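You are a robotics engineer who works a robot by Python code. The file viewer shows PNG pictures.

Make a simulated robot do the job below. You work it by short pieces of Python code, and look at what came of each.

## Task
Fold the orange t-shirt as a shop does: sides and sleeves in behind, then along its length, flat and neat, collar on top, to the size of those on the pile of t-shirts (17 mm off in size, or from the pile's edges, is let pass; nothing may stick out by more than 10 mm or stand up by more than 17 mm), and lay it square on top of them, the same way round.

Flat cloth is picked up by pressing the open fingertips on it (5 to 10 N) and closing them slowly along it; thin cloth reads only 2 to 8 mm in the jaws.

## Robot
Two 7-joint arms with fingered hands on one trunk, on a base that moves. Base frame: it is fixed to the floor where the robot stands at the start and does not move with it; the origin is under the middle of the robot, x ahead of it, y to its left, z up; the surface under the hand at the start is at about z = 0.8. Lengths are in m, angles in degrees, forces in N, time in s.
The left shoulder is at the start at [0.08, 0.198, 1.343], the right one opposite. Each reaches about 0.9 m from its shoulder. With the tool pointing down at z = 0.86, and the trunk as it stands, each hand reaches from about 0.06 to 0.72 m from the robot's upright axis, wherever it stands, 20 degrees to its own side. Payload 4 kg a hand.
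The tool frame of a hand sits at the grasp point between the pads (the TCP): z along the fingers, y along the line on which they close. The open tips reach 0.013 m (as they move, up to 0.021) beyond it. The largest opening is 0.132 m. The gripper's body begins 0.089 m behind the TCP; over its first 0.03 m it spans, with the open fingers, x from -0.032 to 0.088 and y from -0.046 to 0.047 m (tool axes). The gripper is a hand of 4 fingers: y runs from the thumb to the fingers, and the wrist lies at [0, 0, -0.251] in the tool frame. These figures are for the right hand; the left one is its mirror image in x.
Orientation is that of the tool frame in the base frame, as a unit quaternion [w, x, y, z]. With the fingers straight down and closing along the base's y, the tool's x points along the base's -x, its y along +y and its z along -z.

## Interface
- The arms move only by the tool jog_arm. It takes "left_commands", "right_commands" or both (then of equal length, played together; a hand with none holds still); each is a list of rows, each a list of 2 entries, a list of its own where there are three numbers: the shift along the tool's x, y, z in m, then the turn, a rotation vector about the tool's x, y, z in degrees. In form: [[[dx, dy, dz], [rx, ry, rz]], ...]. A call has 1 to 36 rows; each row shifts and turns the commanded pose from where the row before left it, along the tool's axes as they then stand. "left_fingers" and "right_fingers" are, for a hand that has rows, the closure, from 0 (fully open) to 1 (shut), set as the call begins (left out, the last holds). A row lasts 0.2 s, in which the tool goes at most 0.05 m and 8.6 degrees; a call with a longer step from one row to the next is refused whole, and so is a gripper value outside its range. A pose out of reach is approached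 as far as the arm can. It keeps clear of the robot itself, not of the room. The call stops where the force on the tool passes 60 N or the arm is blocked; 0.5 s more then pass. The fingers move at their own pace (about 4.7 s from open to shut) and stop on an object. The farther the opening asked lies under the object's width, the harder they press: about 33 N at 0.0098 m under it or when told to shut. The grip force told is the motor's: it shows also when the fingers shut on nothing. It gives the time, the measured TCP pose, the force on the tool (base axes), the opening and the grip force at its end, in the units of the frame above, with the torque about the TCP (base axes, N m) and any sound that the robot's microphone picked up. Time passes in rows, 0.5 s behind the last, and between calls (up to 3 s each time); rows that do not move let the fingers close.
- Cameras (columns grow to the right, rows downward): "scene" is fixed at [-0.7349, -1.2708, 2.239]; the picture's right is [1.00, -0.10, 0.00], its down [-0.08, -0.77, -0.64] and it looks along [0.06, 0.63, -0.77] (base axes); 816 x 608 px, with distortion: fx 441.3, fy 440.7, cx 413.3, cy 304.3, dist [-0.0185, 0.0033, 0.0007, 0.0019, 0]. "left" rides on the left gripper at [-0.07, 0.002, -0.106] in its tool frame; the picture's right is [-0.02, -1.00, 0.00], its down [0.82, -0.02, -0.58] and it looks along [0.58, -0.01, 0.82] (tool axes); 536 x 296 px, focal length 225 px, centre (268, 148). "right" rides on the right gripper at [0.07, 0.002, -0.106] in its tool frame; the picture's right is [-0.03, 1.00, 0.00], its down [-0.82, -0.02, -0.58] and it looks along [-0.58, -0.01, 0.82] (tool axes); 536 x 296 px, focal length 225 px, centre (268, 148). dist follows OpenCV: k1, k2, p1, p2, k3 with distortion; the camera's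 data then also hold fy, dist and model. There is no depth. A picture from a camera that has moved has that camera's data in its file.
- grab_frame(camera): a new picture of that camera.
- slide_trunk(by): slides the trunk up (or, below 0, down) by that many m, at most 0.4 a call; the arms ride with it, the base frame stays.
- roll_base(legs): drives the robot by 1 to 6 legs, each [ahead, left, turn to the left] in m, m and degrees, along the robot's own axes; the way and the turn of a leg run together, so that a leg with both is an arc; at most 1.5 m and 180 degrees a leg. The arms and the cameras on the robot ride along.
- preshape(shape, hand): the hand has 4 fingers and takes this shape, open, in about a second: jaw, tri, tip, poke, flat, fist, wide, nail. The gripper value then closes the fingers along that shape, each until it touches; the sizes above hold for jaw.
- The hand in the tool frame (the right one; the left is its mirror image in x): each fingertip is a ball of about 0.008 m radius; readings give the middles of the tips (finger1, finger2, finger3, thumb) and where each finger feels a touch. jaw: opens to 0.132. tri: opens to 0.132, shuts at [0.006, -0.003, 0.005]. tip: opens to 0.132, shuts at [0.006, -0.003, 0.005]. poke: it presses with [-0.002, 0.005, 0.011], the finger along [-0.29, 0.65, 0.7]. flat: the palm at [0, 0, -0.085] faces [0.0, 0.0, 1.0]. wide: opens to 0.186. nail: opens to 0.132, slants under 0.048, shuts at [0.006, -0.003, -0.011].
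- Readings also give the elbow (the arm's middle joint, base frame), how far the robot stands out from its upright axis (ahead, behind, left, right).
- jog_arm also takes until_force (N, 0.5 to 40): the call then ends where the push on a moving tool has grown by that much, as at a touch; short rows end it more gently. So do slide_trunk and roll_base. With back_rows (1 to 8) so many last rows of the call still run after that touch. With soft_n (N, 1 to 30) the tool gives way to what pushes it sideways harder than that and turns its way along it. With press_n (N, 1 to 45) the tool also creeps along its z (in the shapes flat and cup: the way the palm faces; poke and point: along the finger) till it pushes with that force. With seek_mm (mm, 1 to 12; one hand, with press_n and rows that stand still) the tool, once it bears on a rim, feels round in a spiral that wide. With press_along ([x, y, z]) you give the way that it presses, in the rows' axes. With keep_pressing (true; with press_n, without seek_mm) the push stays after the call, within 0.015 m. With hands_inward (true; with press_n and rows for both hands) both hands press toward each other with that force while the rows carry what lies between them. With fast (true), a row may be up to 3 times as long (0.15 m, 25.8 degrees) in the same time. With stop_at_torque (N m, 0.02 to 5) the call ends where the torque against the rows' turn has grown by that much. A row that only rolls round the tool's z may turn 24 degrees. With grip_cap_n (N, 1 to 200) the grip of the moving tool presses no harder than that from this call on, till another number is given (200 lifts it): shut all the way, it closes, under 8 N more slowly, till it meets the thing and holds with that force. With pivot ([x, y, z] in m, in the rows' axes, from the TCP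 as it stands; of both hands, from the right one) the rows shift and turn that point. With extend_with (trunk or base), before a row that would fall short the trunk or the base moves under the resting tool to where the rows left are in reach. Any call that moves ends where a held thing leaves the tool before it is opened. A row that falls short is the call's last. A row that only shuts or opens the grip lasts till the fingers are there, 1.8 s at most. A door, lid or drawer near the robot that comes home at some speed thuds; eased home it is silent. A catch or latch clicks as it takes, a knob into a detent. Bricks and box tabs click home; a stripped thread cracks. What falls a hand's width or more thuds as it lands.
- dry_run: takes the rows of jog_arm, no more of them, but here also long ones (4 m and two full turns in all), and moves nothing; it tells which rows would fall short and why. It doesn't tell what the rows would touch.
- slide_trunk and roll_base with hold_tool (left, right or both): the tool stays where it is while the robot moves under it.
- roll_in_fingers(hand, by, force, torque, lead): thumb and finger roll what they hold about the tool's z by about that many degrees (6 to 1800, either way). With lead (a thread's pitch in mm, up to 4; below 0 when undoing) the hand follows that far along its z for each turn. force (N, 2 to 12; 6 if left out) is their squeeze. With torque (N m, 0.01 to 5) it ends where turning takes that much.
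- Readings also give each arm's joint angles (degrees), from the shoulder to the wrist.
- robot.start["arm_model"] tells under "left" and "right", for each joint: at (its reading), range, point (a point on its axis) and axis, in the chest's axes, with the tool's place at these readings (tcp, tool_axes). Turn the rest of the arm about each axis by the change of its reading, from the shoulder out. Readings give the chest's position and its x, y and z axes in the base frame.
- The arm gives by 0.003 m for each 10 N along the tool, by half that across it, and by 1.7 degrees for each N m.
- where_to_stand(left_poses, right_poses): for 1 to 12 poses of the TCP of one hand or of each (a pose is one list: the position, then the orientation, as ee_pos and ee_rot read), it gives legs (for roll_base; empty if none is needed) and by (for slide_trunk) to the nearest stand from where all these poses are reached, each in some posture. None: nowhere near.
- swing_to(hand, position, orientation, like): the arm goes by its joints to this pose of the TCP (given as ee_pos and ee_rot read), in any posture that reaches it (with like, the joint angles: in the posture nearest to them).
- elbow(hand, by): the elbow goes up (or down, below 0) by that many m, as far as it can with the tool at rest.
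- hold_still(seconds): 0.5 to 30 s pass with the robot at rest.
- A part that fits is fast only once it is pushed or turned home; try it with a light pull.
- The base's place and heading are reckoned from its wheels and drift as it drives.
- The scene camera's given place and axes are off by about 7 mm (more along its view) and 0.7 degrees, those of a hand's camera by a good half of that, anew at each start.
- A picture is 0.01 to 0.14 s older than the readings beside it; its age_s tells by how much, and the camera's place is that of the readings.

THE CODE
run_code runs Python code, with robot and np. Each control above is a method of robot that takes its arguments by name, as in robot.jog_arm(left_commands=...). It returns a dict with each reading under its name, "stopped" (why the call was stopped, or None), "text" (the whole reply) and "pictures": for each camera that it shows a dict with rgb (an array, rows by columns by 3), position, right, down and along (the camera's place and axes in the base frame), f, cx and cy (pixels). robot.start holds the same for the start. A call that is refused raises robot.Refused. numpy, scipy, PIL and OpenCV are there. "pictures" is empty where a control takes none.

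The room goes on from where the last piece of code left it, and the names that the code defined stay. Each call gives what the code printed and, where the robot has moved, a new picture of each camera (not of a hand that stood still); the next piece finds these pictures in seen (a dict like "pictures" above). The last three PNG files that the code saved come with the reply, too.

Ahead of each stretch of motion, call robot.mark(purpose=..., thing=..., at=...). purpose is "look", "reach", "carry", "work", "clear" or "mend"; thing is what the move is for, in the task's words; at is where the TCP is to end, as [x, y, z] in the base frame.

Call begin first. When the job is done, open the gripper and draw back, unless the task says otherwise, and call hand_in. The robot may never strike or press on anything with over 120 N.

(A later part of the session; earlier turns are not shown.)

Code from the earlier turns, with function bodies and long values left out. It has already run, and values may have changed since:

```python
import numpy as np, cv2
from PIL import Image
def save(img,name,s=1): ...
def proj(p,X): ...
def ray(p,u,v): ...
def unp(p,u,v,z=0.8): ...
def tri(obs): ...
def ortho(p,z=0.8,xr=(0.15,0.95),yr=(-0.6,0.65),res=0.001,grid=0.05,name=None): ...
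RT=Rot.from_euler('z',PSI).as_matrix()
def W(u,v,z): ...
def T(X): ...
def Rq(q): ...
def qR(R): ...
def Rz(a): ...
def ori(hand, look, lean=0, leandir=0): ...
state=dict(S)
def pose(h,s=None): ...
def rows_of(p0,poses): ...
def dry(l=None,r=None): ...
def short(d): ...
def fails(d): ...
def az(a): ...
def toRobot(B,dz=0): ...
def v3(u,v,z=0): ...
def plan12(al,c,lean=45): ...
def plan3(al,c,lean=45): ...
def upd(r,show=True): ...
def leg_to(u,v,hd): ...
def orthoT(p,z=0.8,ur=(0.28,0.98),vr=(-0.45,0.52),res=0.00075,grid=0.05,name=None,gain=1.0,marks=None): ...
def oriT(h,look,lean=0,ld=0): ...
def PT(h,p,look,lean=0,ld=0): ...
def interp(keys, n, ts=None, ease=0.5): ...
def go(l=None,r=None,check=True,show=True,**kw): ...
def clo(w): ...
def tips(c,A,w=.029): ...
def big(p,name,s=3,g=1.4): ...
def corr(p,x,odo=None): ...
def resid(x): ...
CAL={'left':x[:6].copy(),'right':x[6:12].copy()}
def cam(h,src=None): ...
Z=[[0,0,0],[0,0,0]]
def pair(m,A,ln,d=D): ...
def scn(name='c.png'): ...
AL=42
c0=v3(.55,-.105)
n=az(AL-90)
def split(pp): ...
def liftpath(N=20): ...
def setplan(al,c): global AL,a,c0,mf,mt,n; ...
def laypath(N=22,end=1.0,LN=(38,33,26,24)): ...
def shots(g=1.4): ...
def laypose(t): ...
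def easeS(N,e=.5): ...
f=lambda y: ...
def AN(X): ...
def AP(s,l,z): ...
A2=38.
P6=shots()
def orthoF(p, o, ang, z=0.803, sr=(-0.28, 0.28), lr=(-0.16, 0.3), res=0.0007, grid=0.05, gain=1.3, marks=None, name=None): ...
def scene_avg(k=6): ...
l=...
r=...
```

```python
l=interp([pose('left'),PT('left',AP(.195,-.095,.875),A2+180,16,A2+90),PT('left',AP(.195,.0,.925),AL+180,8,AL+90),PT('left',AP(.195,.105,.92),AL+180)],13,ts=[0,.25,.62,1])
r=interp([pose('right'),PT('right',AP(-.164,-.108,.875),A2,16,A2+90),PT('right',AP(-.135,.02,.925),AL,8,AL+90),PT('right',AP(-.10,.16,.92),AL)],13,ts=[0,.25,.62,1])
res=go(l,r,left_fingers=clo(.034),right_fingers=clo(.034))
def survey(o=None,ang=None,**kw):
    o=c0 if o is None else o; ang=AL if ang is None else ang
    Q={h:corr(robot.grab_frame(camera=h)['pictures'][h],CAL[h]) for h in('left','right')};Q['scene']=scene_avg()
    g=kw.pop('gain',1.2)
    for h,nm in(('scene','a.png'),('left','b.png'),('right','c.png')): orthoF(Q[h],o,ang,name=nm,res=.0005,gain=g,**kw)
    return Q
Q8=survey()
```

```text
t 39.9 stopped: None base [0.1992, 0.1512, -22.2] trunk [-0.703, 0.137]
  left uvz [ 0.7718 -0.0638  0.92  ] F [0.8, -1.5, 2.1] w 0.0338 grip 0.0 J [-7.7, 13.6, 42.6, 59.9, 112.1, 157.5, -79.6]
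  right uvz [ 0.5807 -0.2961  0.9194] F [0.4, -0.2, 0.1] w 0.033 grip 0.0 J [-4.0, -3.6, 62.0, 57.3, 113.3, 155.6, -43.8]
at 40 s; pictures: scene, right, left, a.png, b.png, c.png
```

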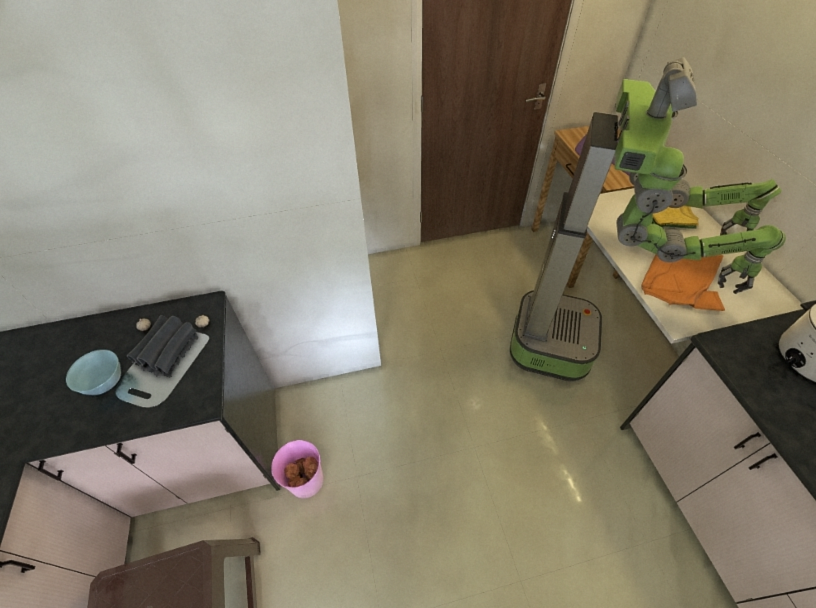

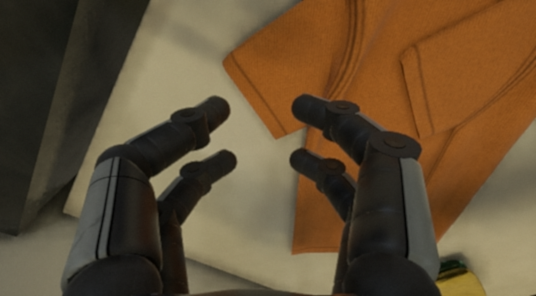

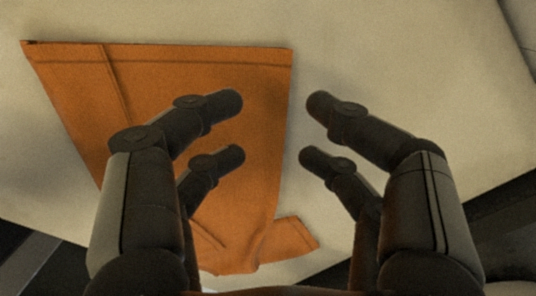

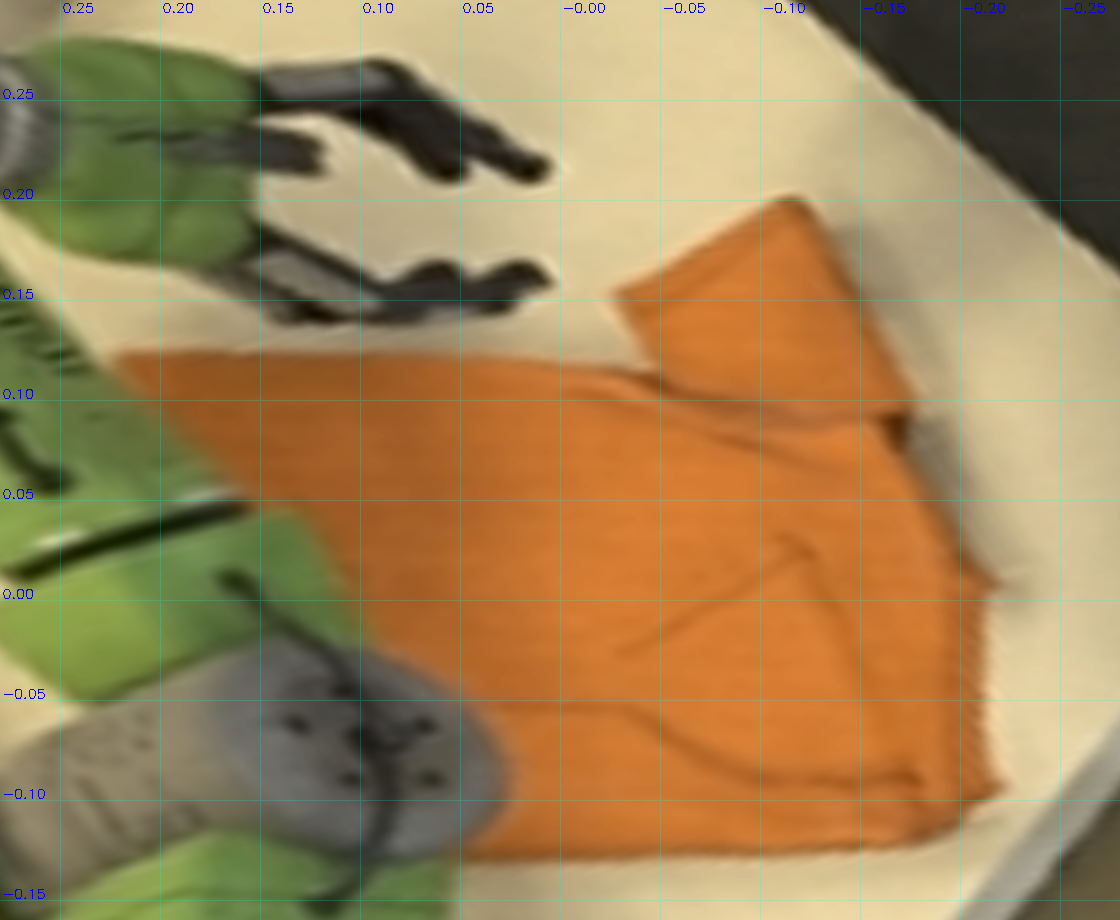

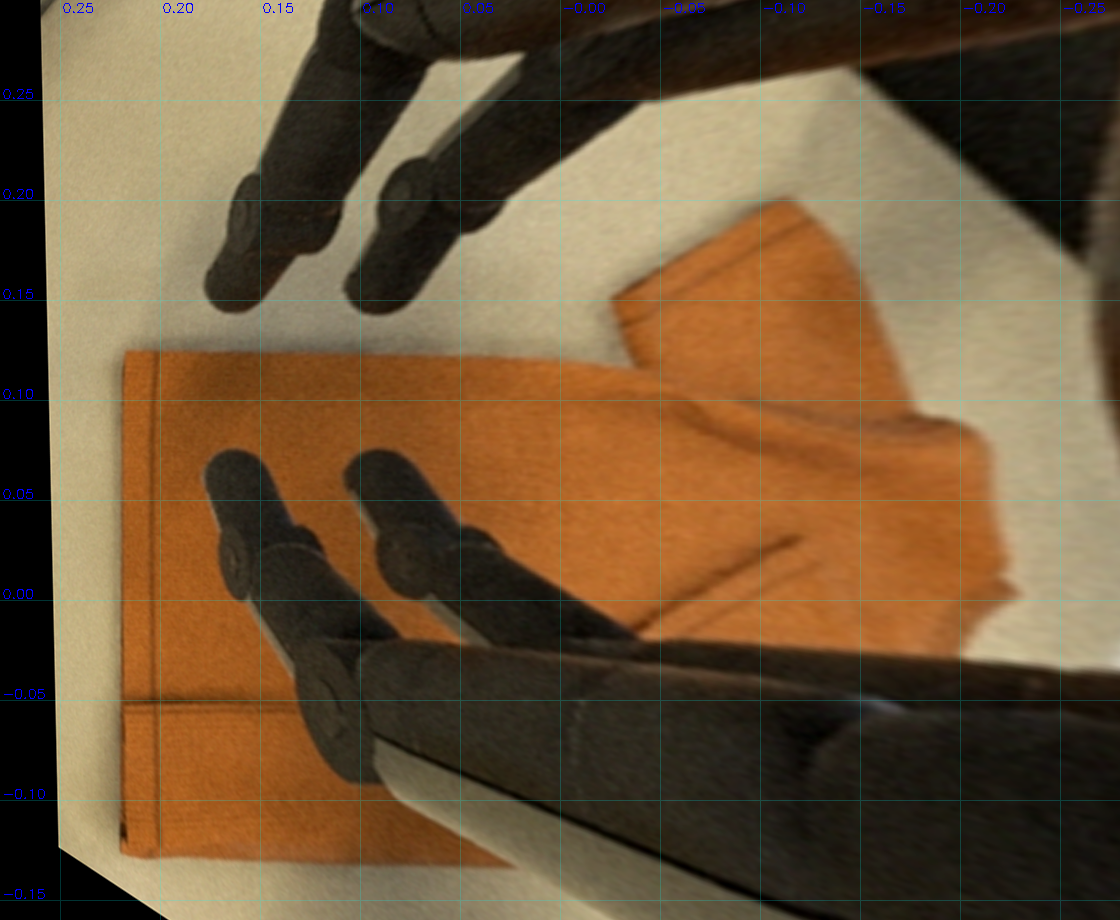

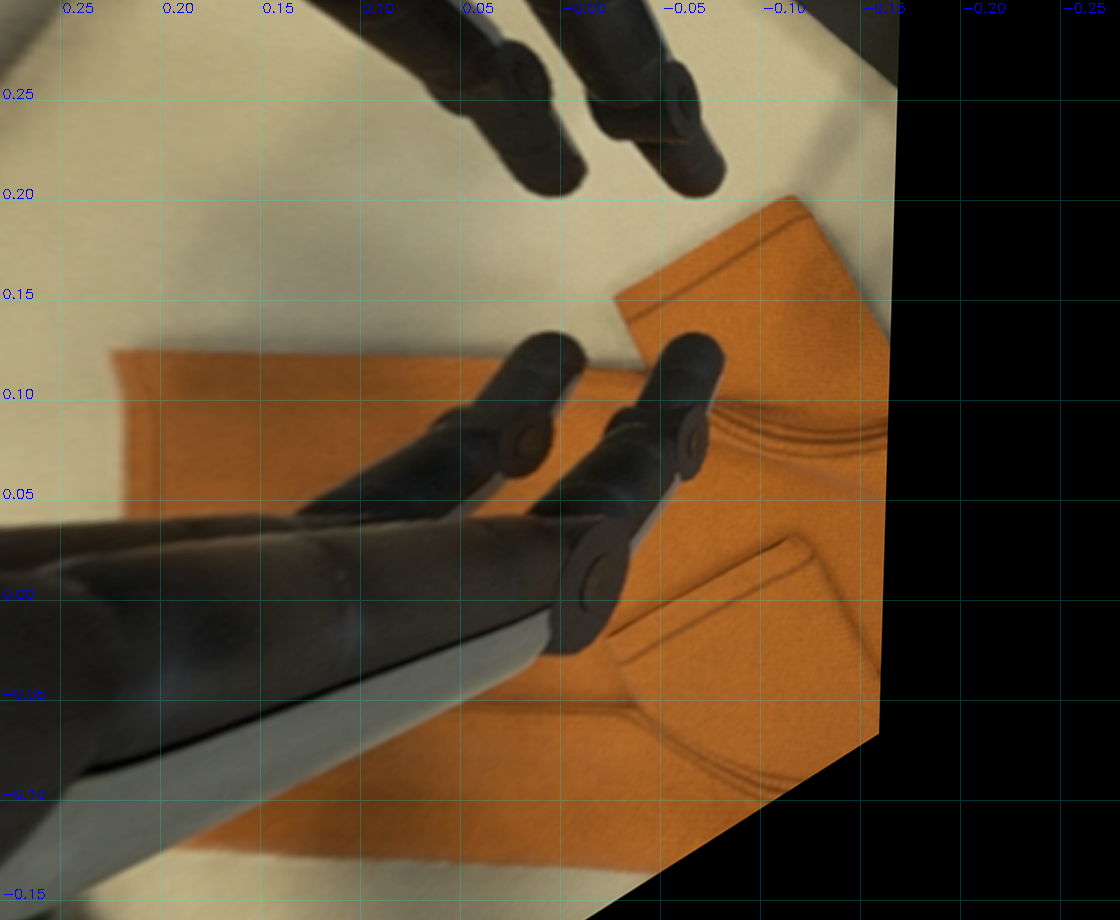

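```python
def press(N=4,f=7): return upd(robot.jog_arm(left_commands=[Z]*N,right_commands=[Z]*N,press_n=f))
l=interp([pose('left'),PT('left',AP(.190,.096,.818),AL+180)],6,ease=.8)
r=interp([pose('right'),PT('right',AP(-.102,.156,.818),AL)],6,ease=.8)
robot.mark(purpose='reach',thing='orange t-shirt',at=r[-1][0].tolist())
go(l,r);press()
P9={h:corr(robot.grab_frame(camera=h)['pictures'][h],CAL[h]) for h in('left','right')}
def shiftrows(h,vec,N,pad):
    d=pose(h)[1].T@(RT@vec)/N
    return [[d.tolist(),[0,0,0]]]*N+[Z]*pad
robot.mark(purpose='work',thing='orange t-shirt',at=state['right_ee_pos'])
res=upd(robot.jog_arm(left_commands=shiftrows('left',-.014*n,6,2),right_commands=shiftrows('right',-.004*n,6,2),left_fingers=1,right_fingers=1,press_n=7))
print(res['left_fingertips'],res['right_fingertips'])
P10=shots(1.3)
```

```text
t 42.1 stopped: None base [0.1992, 0.1512, -22.2] trunk [-0.706, 0.134]
  left uvz [ 0.7628 -0.0594  0.8176] F [1.0, -1.0, 2.4] w 0.0338 grip 0.1 J [-8.1, 13.4, 26.0, 65.6, 131.5, 132.4, -59.2]
  right uvz [ 0.5771 -0.2932  0.8181] F [-0.1, -0.5, 1.8] w 0.033 grip 0.0 J [-4.1, -1.7, 43.1, 63.8, 131.1, 132.7, -25.8]
t 43.4 stopped: None base [0.1992, 0.1512, -22.2] trunk [-0.706, 0.134]
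  left uvz [ 0.7626 -0.0594  0.8159] F [1.1, -1.2, 4.7] w 0.0343 grip 0.2 J [-8.3, 13.9, 25.6, 65.1, 131.4, 131.9, -58.7]
  right uvz [ 0.5771 -0.2933  0.8159] F [-0.5, -0.5, 6.5] w 0.0351 grip 0.0 J [-4.1, -1.4, 42.4, 63.8, 131.7, 131.9, -25.3]
t 45.5 stopped: None base [0.1992, 0.1512, -22.2] trunk [-0.706, 0.134]
  left uvz [ 0.7542 -0.0496  0.8167] F [1.1, -2.1, 7.3] w 0.0 grip 33.3 J [-8.0, 10.6, 27.4, 67.7, 130.4, 133.5, -60.2]
  right uvz [ 0.5752 -0.2901  0.8169] F [-0.7, 1.2, 9.3] w 0.0 grip 32.8 J [-4.3, -2.2, 42.9, 64.4, 131.5, 132.2, -25.3]
[[-0.0176, 0.0112, 0.0061], [0.0175, 0.0097, 0.0064], [0.017, -0.0066, 0.0064], [-0.0195, -0.0052, 0.0059]] [[0.0179, 0.0084, 0.0063], [-0.0181, 0.0084, 0.0057], [-0.0186, -0.0079, 0.0051], [0.0189, -0.0065, 0.0061]]
at 46 s; pictures: scene, right, left, a.png, b.png, c.png
```

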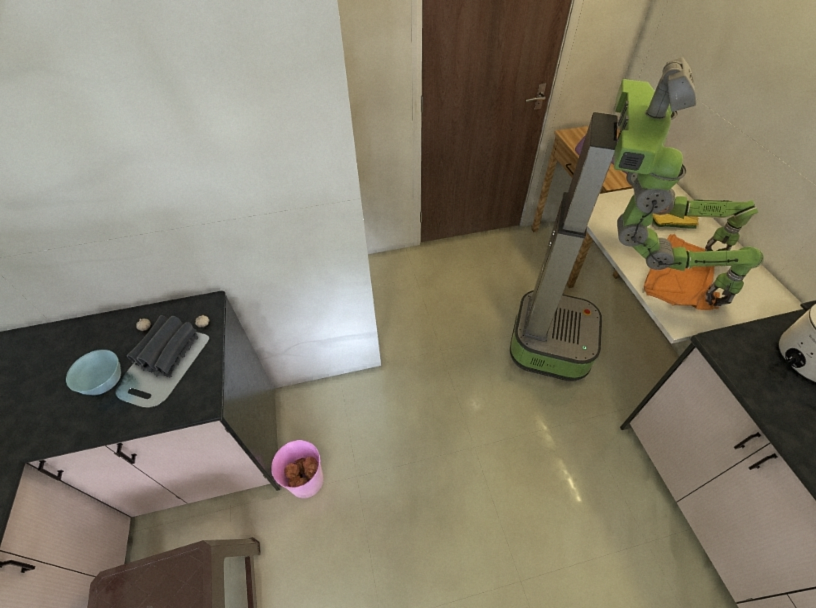

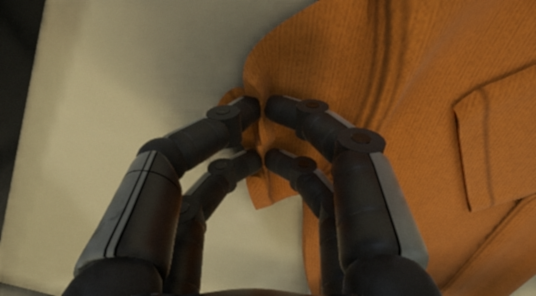

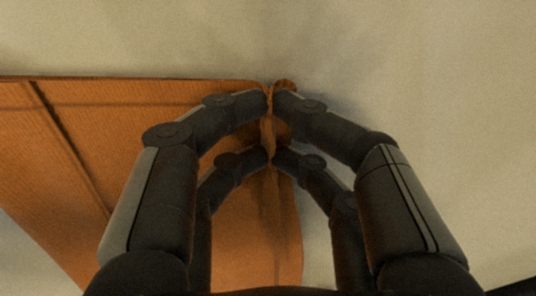

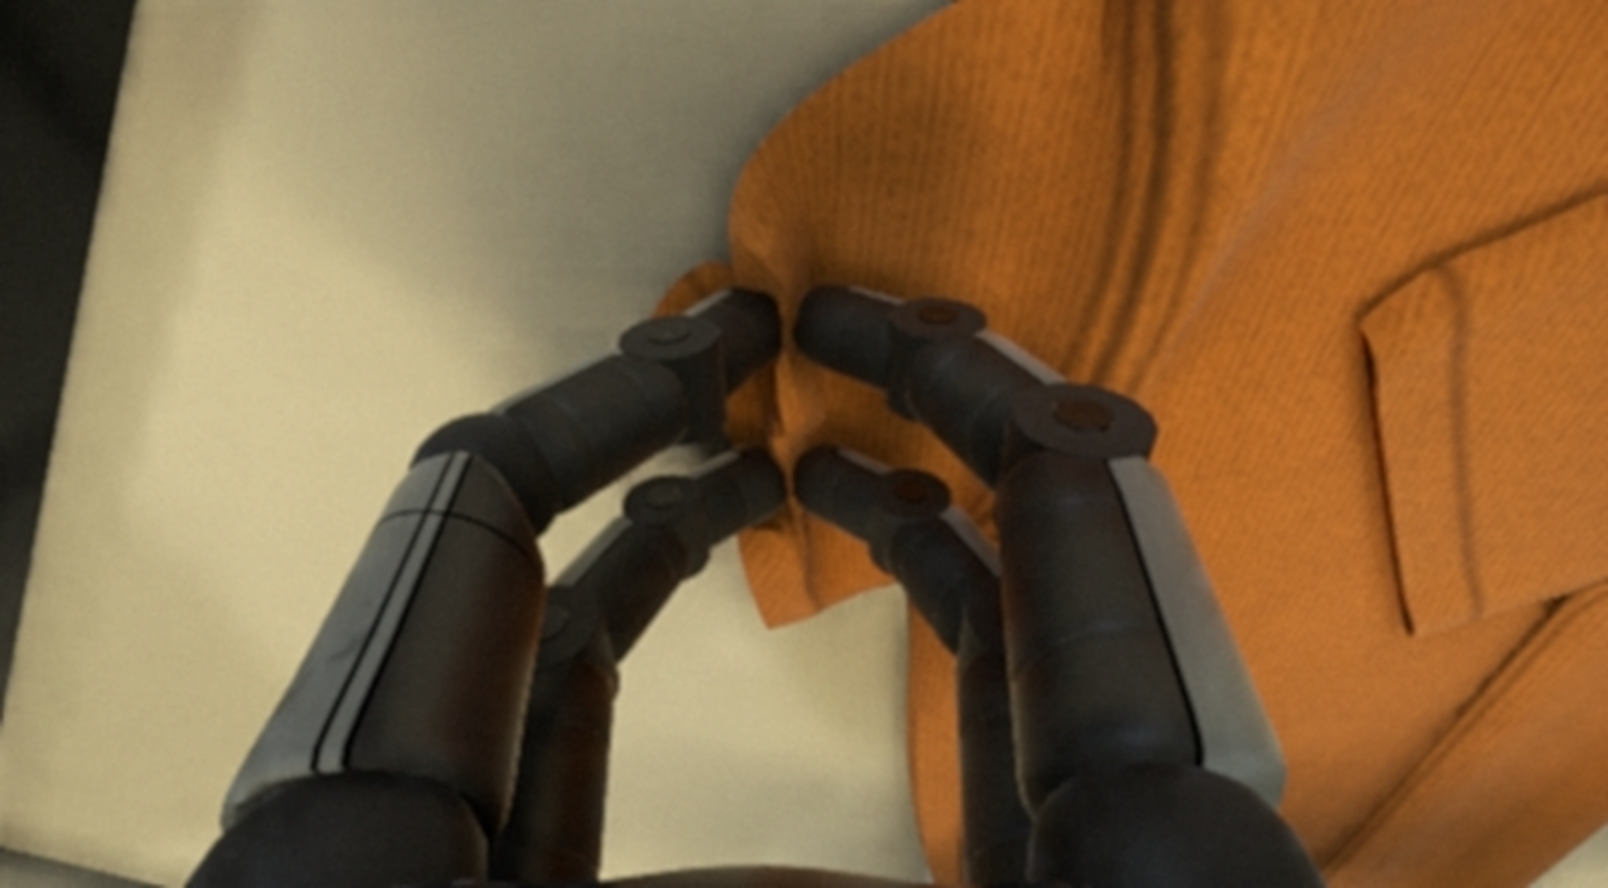

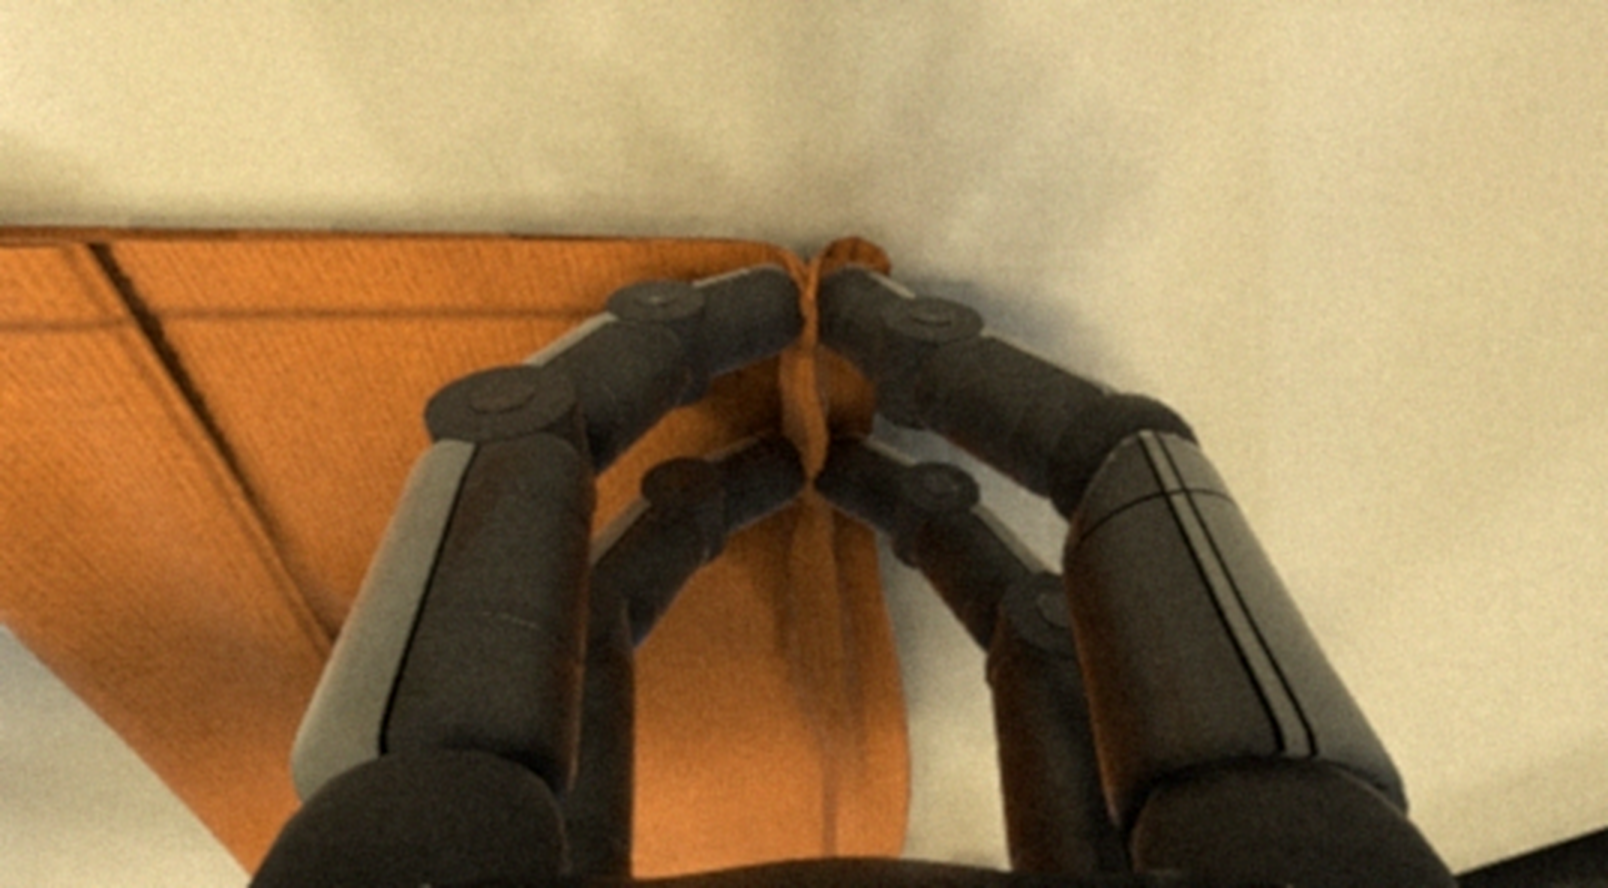

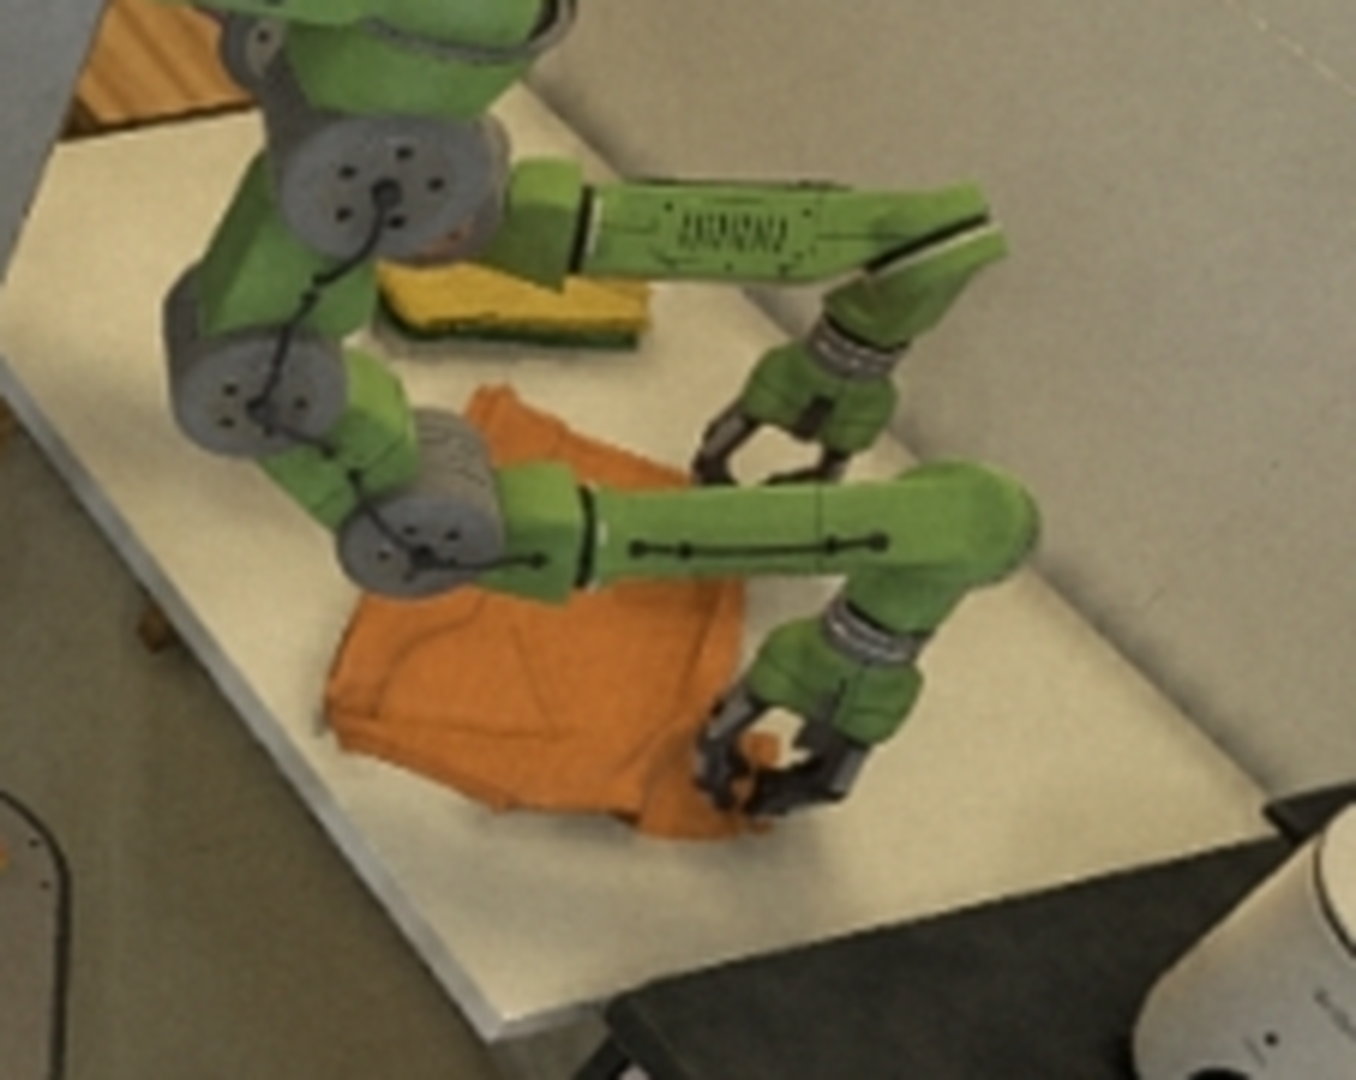

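```python
Q10=survey()
print(AN(np.array(state['left_ee_pos'])),AN(np.array(state['right_ee_pos'])))
```

```text
[0.1902 0.0833 0.8167] [-0.1015  0.1525  0.8169]
at 46 s; pictures: a.png, b.png, c.png
```

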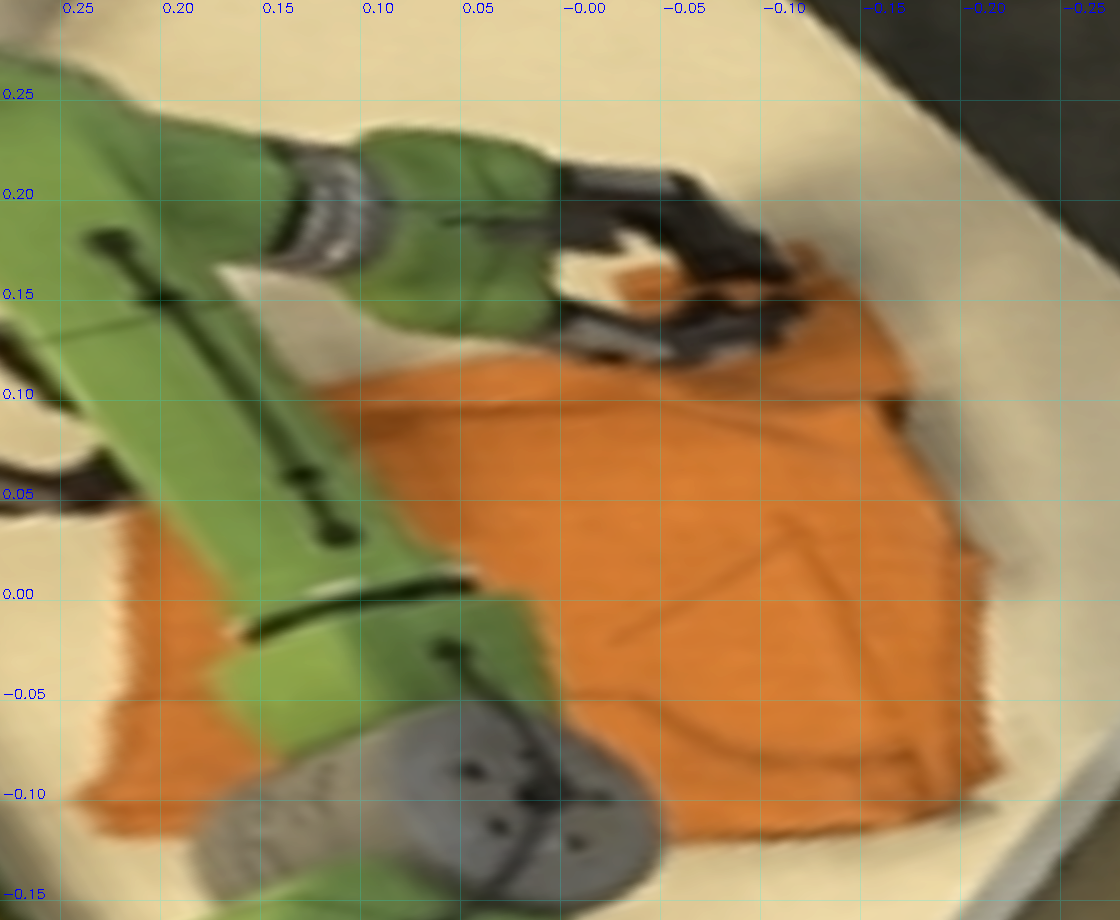

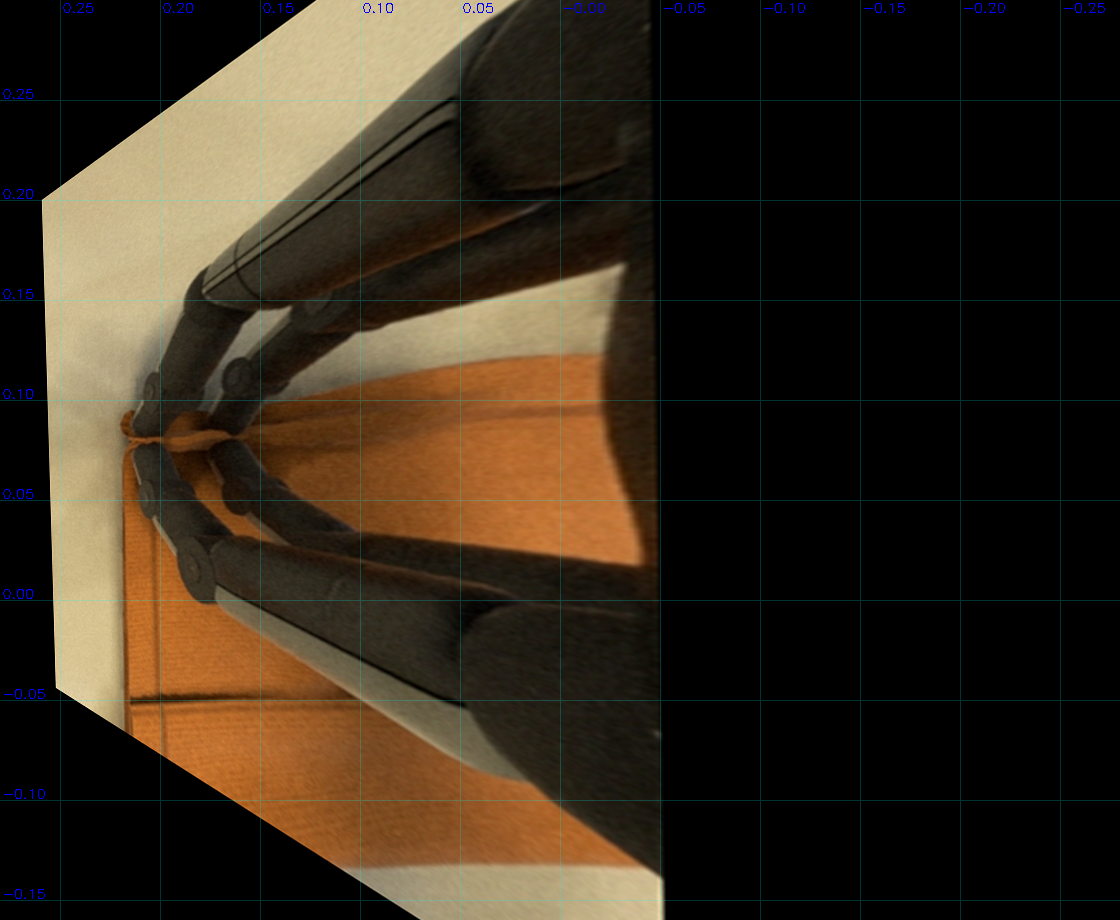

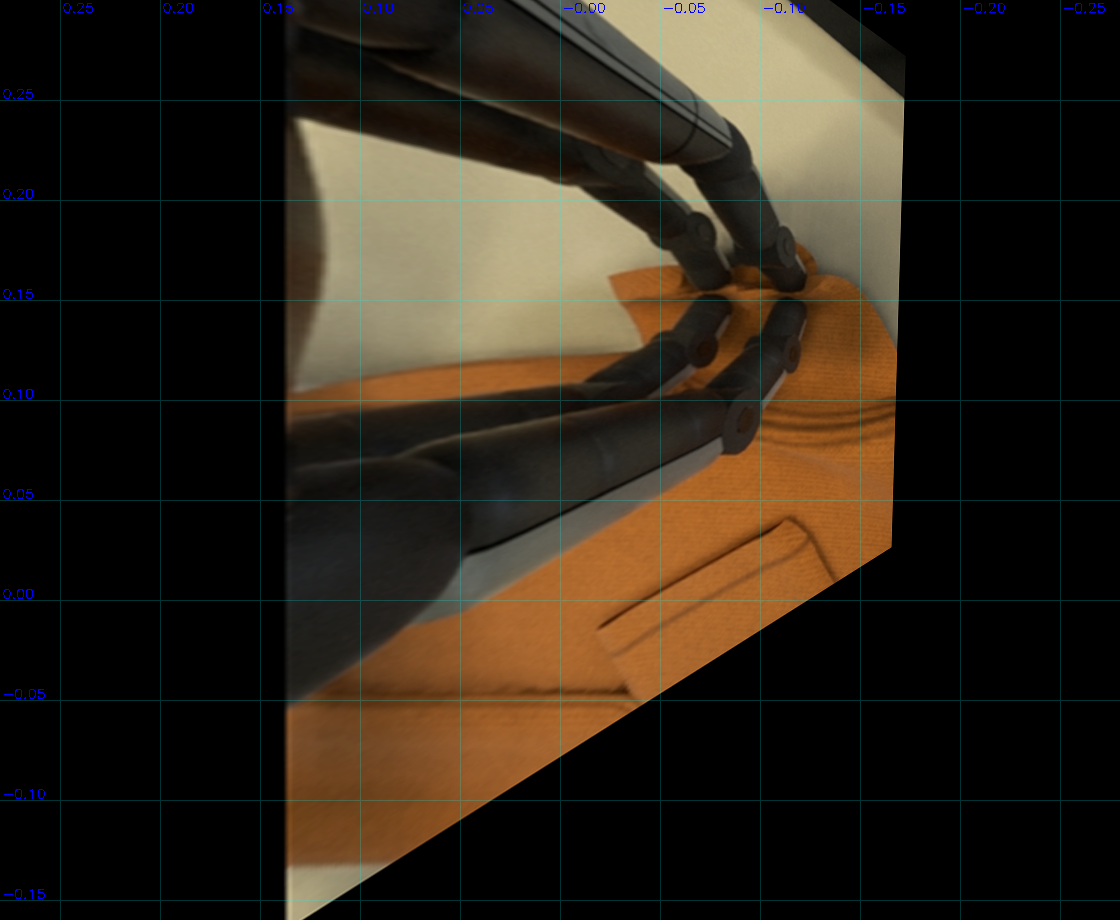

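```python
def arc(h,s0,s1,l0,l1,z0,z1,H,t,A0,A1,lean):
    th=np.pi*t; w=(1-np.cos(th))/2
    A=A0+(A1-A0)*t
    return PT(h,AP(s0+(s1-s0)*w,l0+(l1-l0)*w,z0+(z1-z0)*t+H*np.sin(th)),A+(180 if h=='left' else 0),lean*t,A+90)
ts=easeS(18,.5)
l=[arc('left',.190,.190,.0833,.026,.8167,.830,.024,t,AL,AL,22) for t in ts]
r=[arc('right',-.1015,-.104,.1525,-.040,.8169,.832,.080,t,AL,AL,22) for t in ts]
robot.mark(purpose='work',thing='orange t-shirt',at=r[-1][0].tolist())
res=go(l,r)
P11=shots(1.2)
```

```text
t 50.2 stopped: None base [0.1992, 0.1512, -22.2] trunk [-0.706, 0.134]
  left uvz [ 0.7161 -0.0046  0.8264] F [-0.4, 0.4, 3.9] w 0.0 grip 33.4 J [-2.8, -15.5, 26.5, 101.6, 149.6, 111.2, -51.0]
  right uvz [ 0.4489 -0.1431  0.8292] F [-1.1, 0.2, 0.6] w 0.0 grip 33.2 J [-37.0, -41.8, 34.8, 115.6, 122.2, 118.1, 12.3]
at 53 s; pictures: scene, right, left, a.png, b.png, c.png
```

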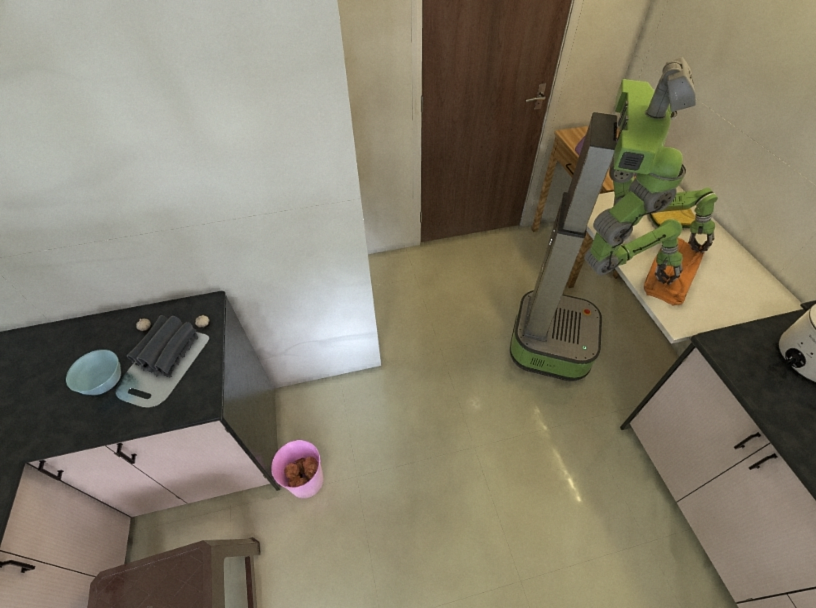

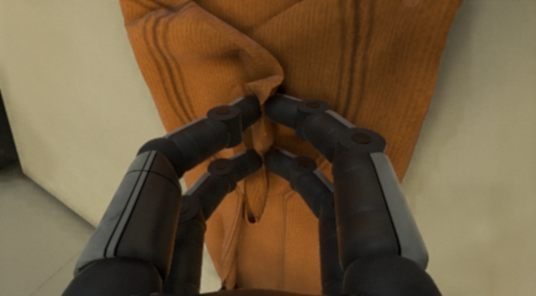

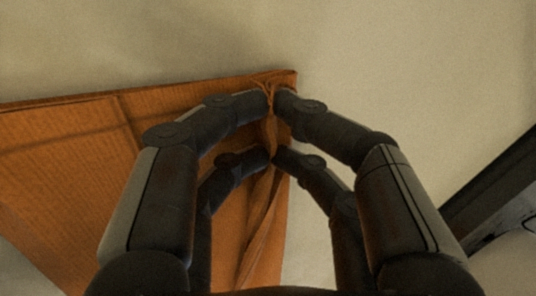

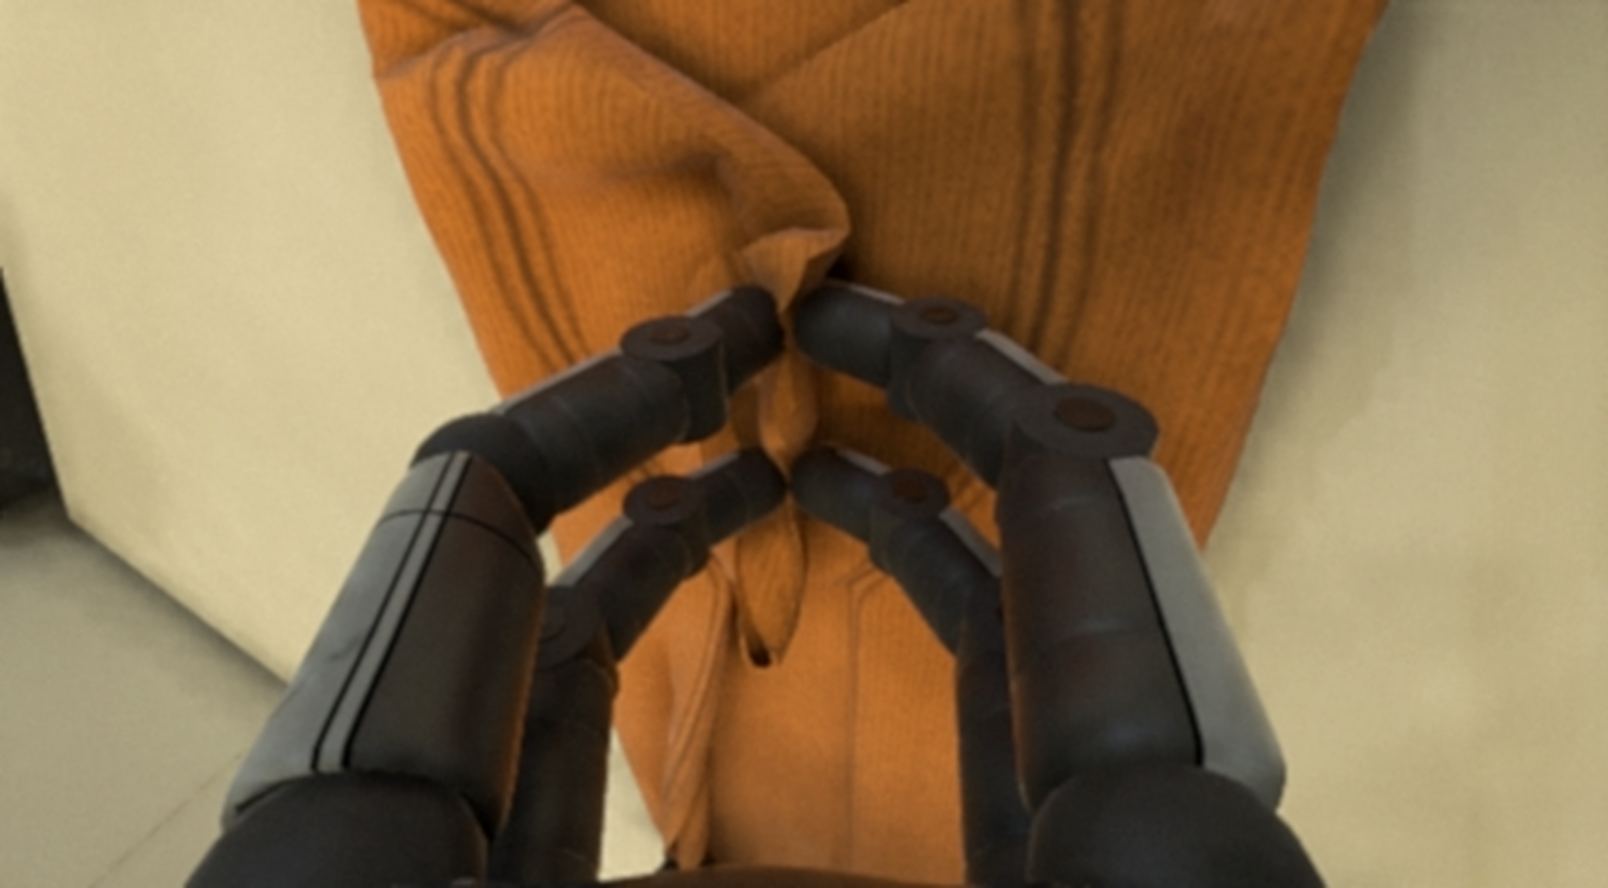

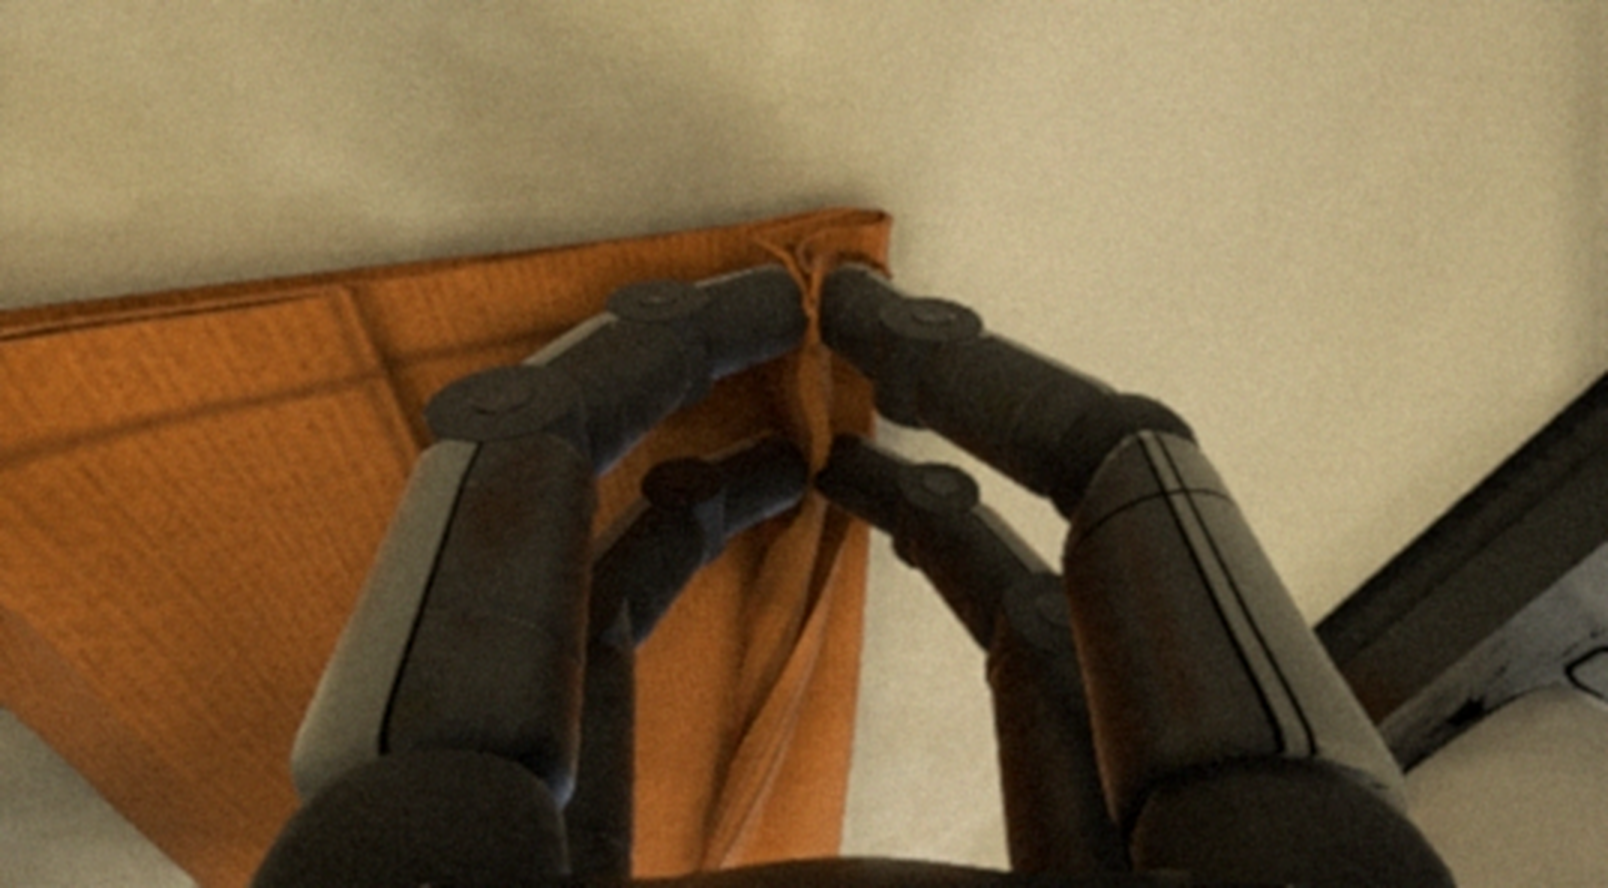

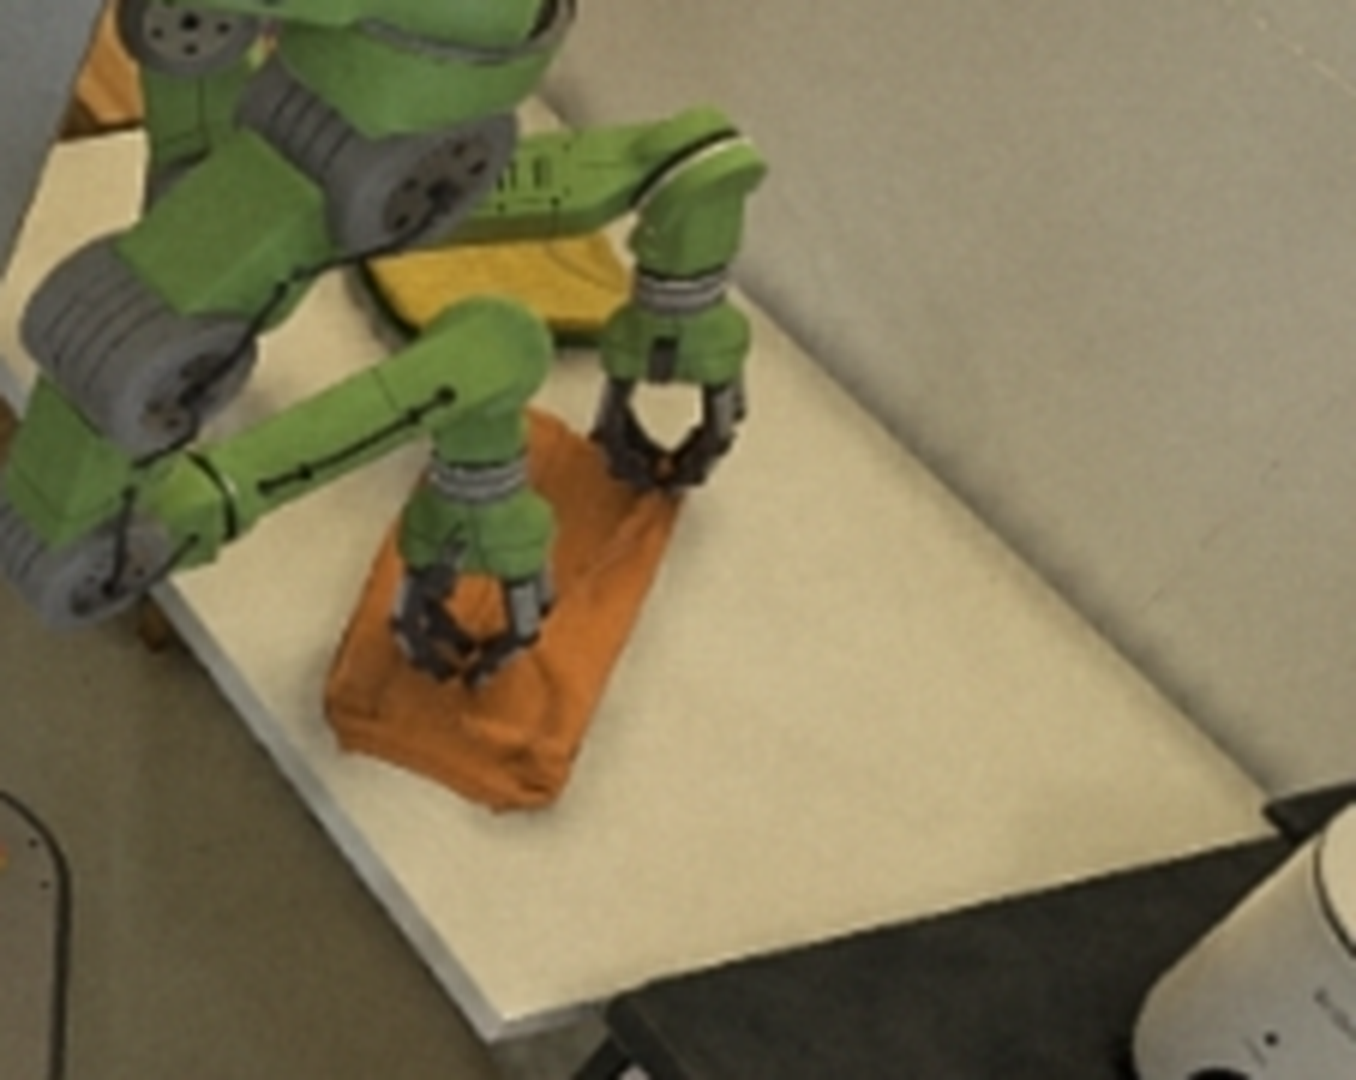

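```python
Q11=survey(z=.805,lr=(-.2,.15))
print(AN(np.array(state['left_ee_pos'])),AN(np.array(state['right_ee_pos'])))
```

```text
[0.1899 0.0243 0.8264] [-0.1038 -0.0413  0.8292]
at 59 s; pictures: a.png, b.png, c.png
```

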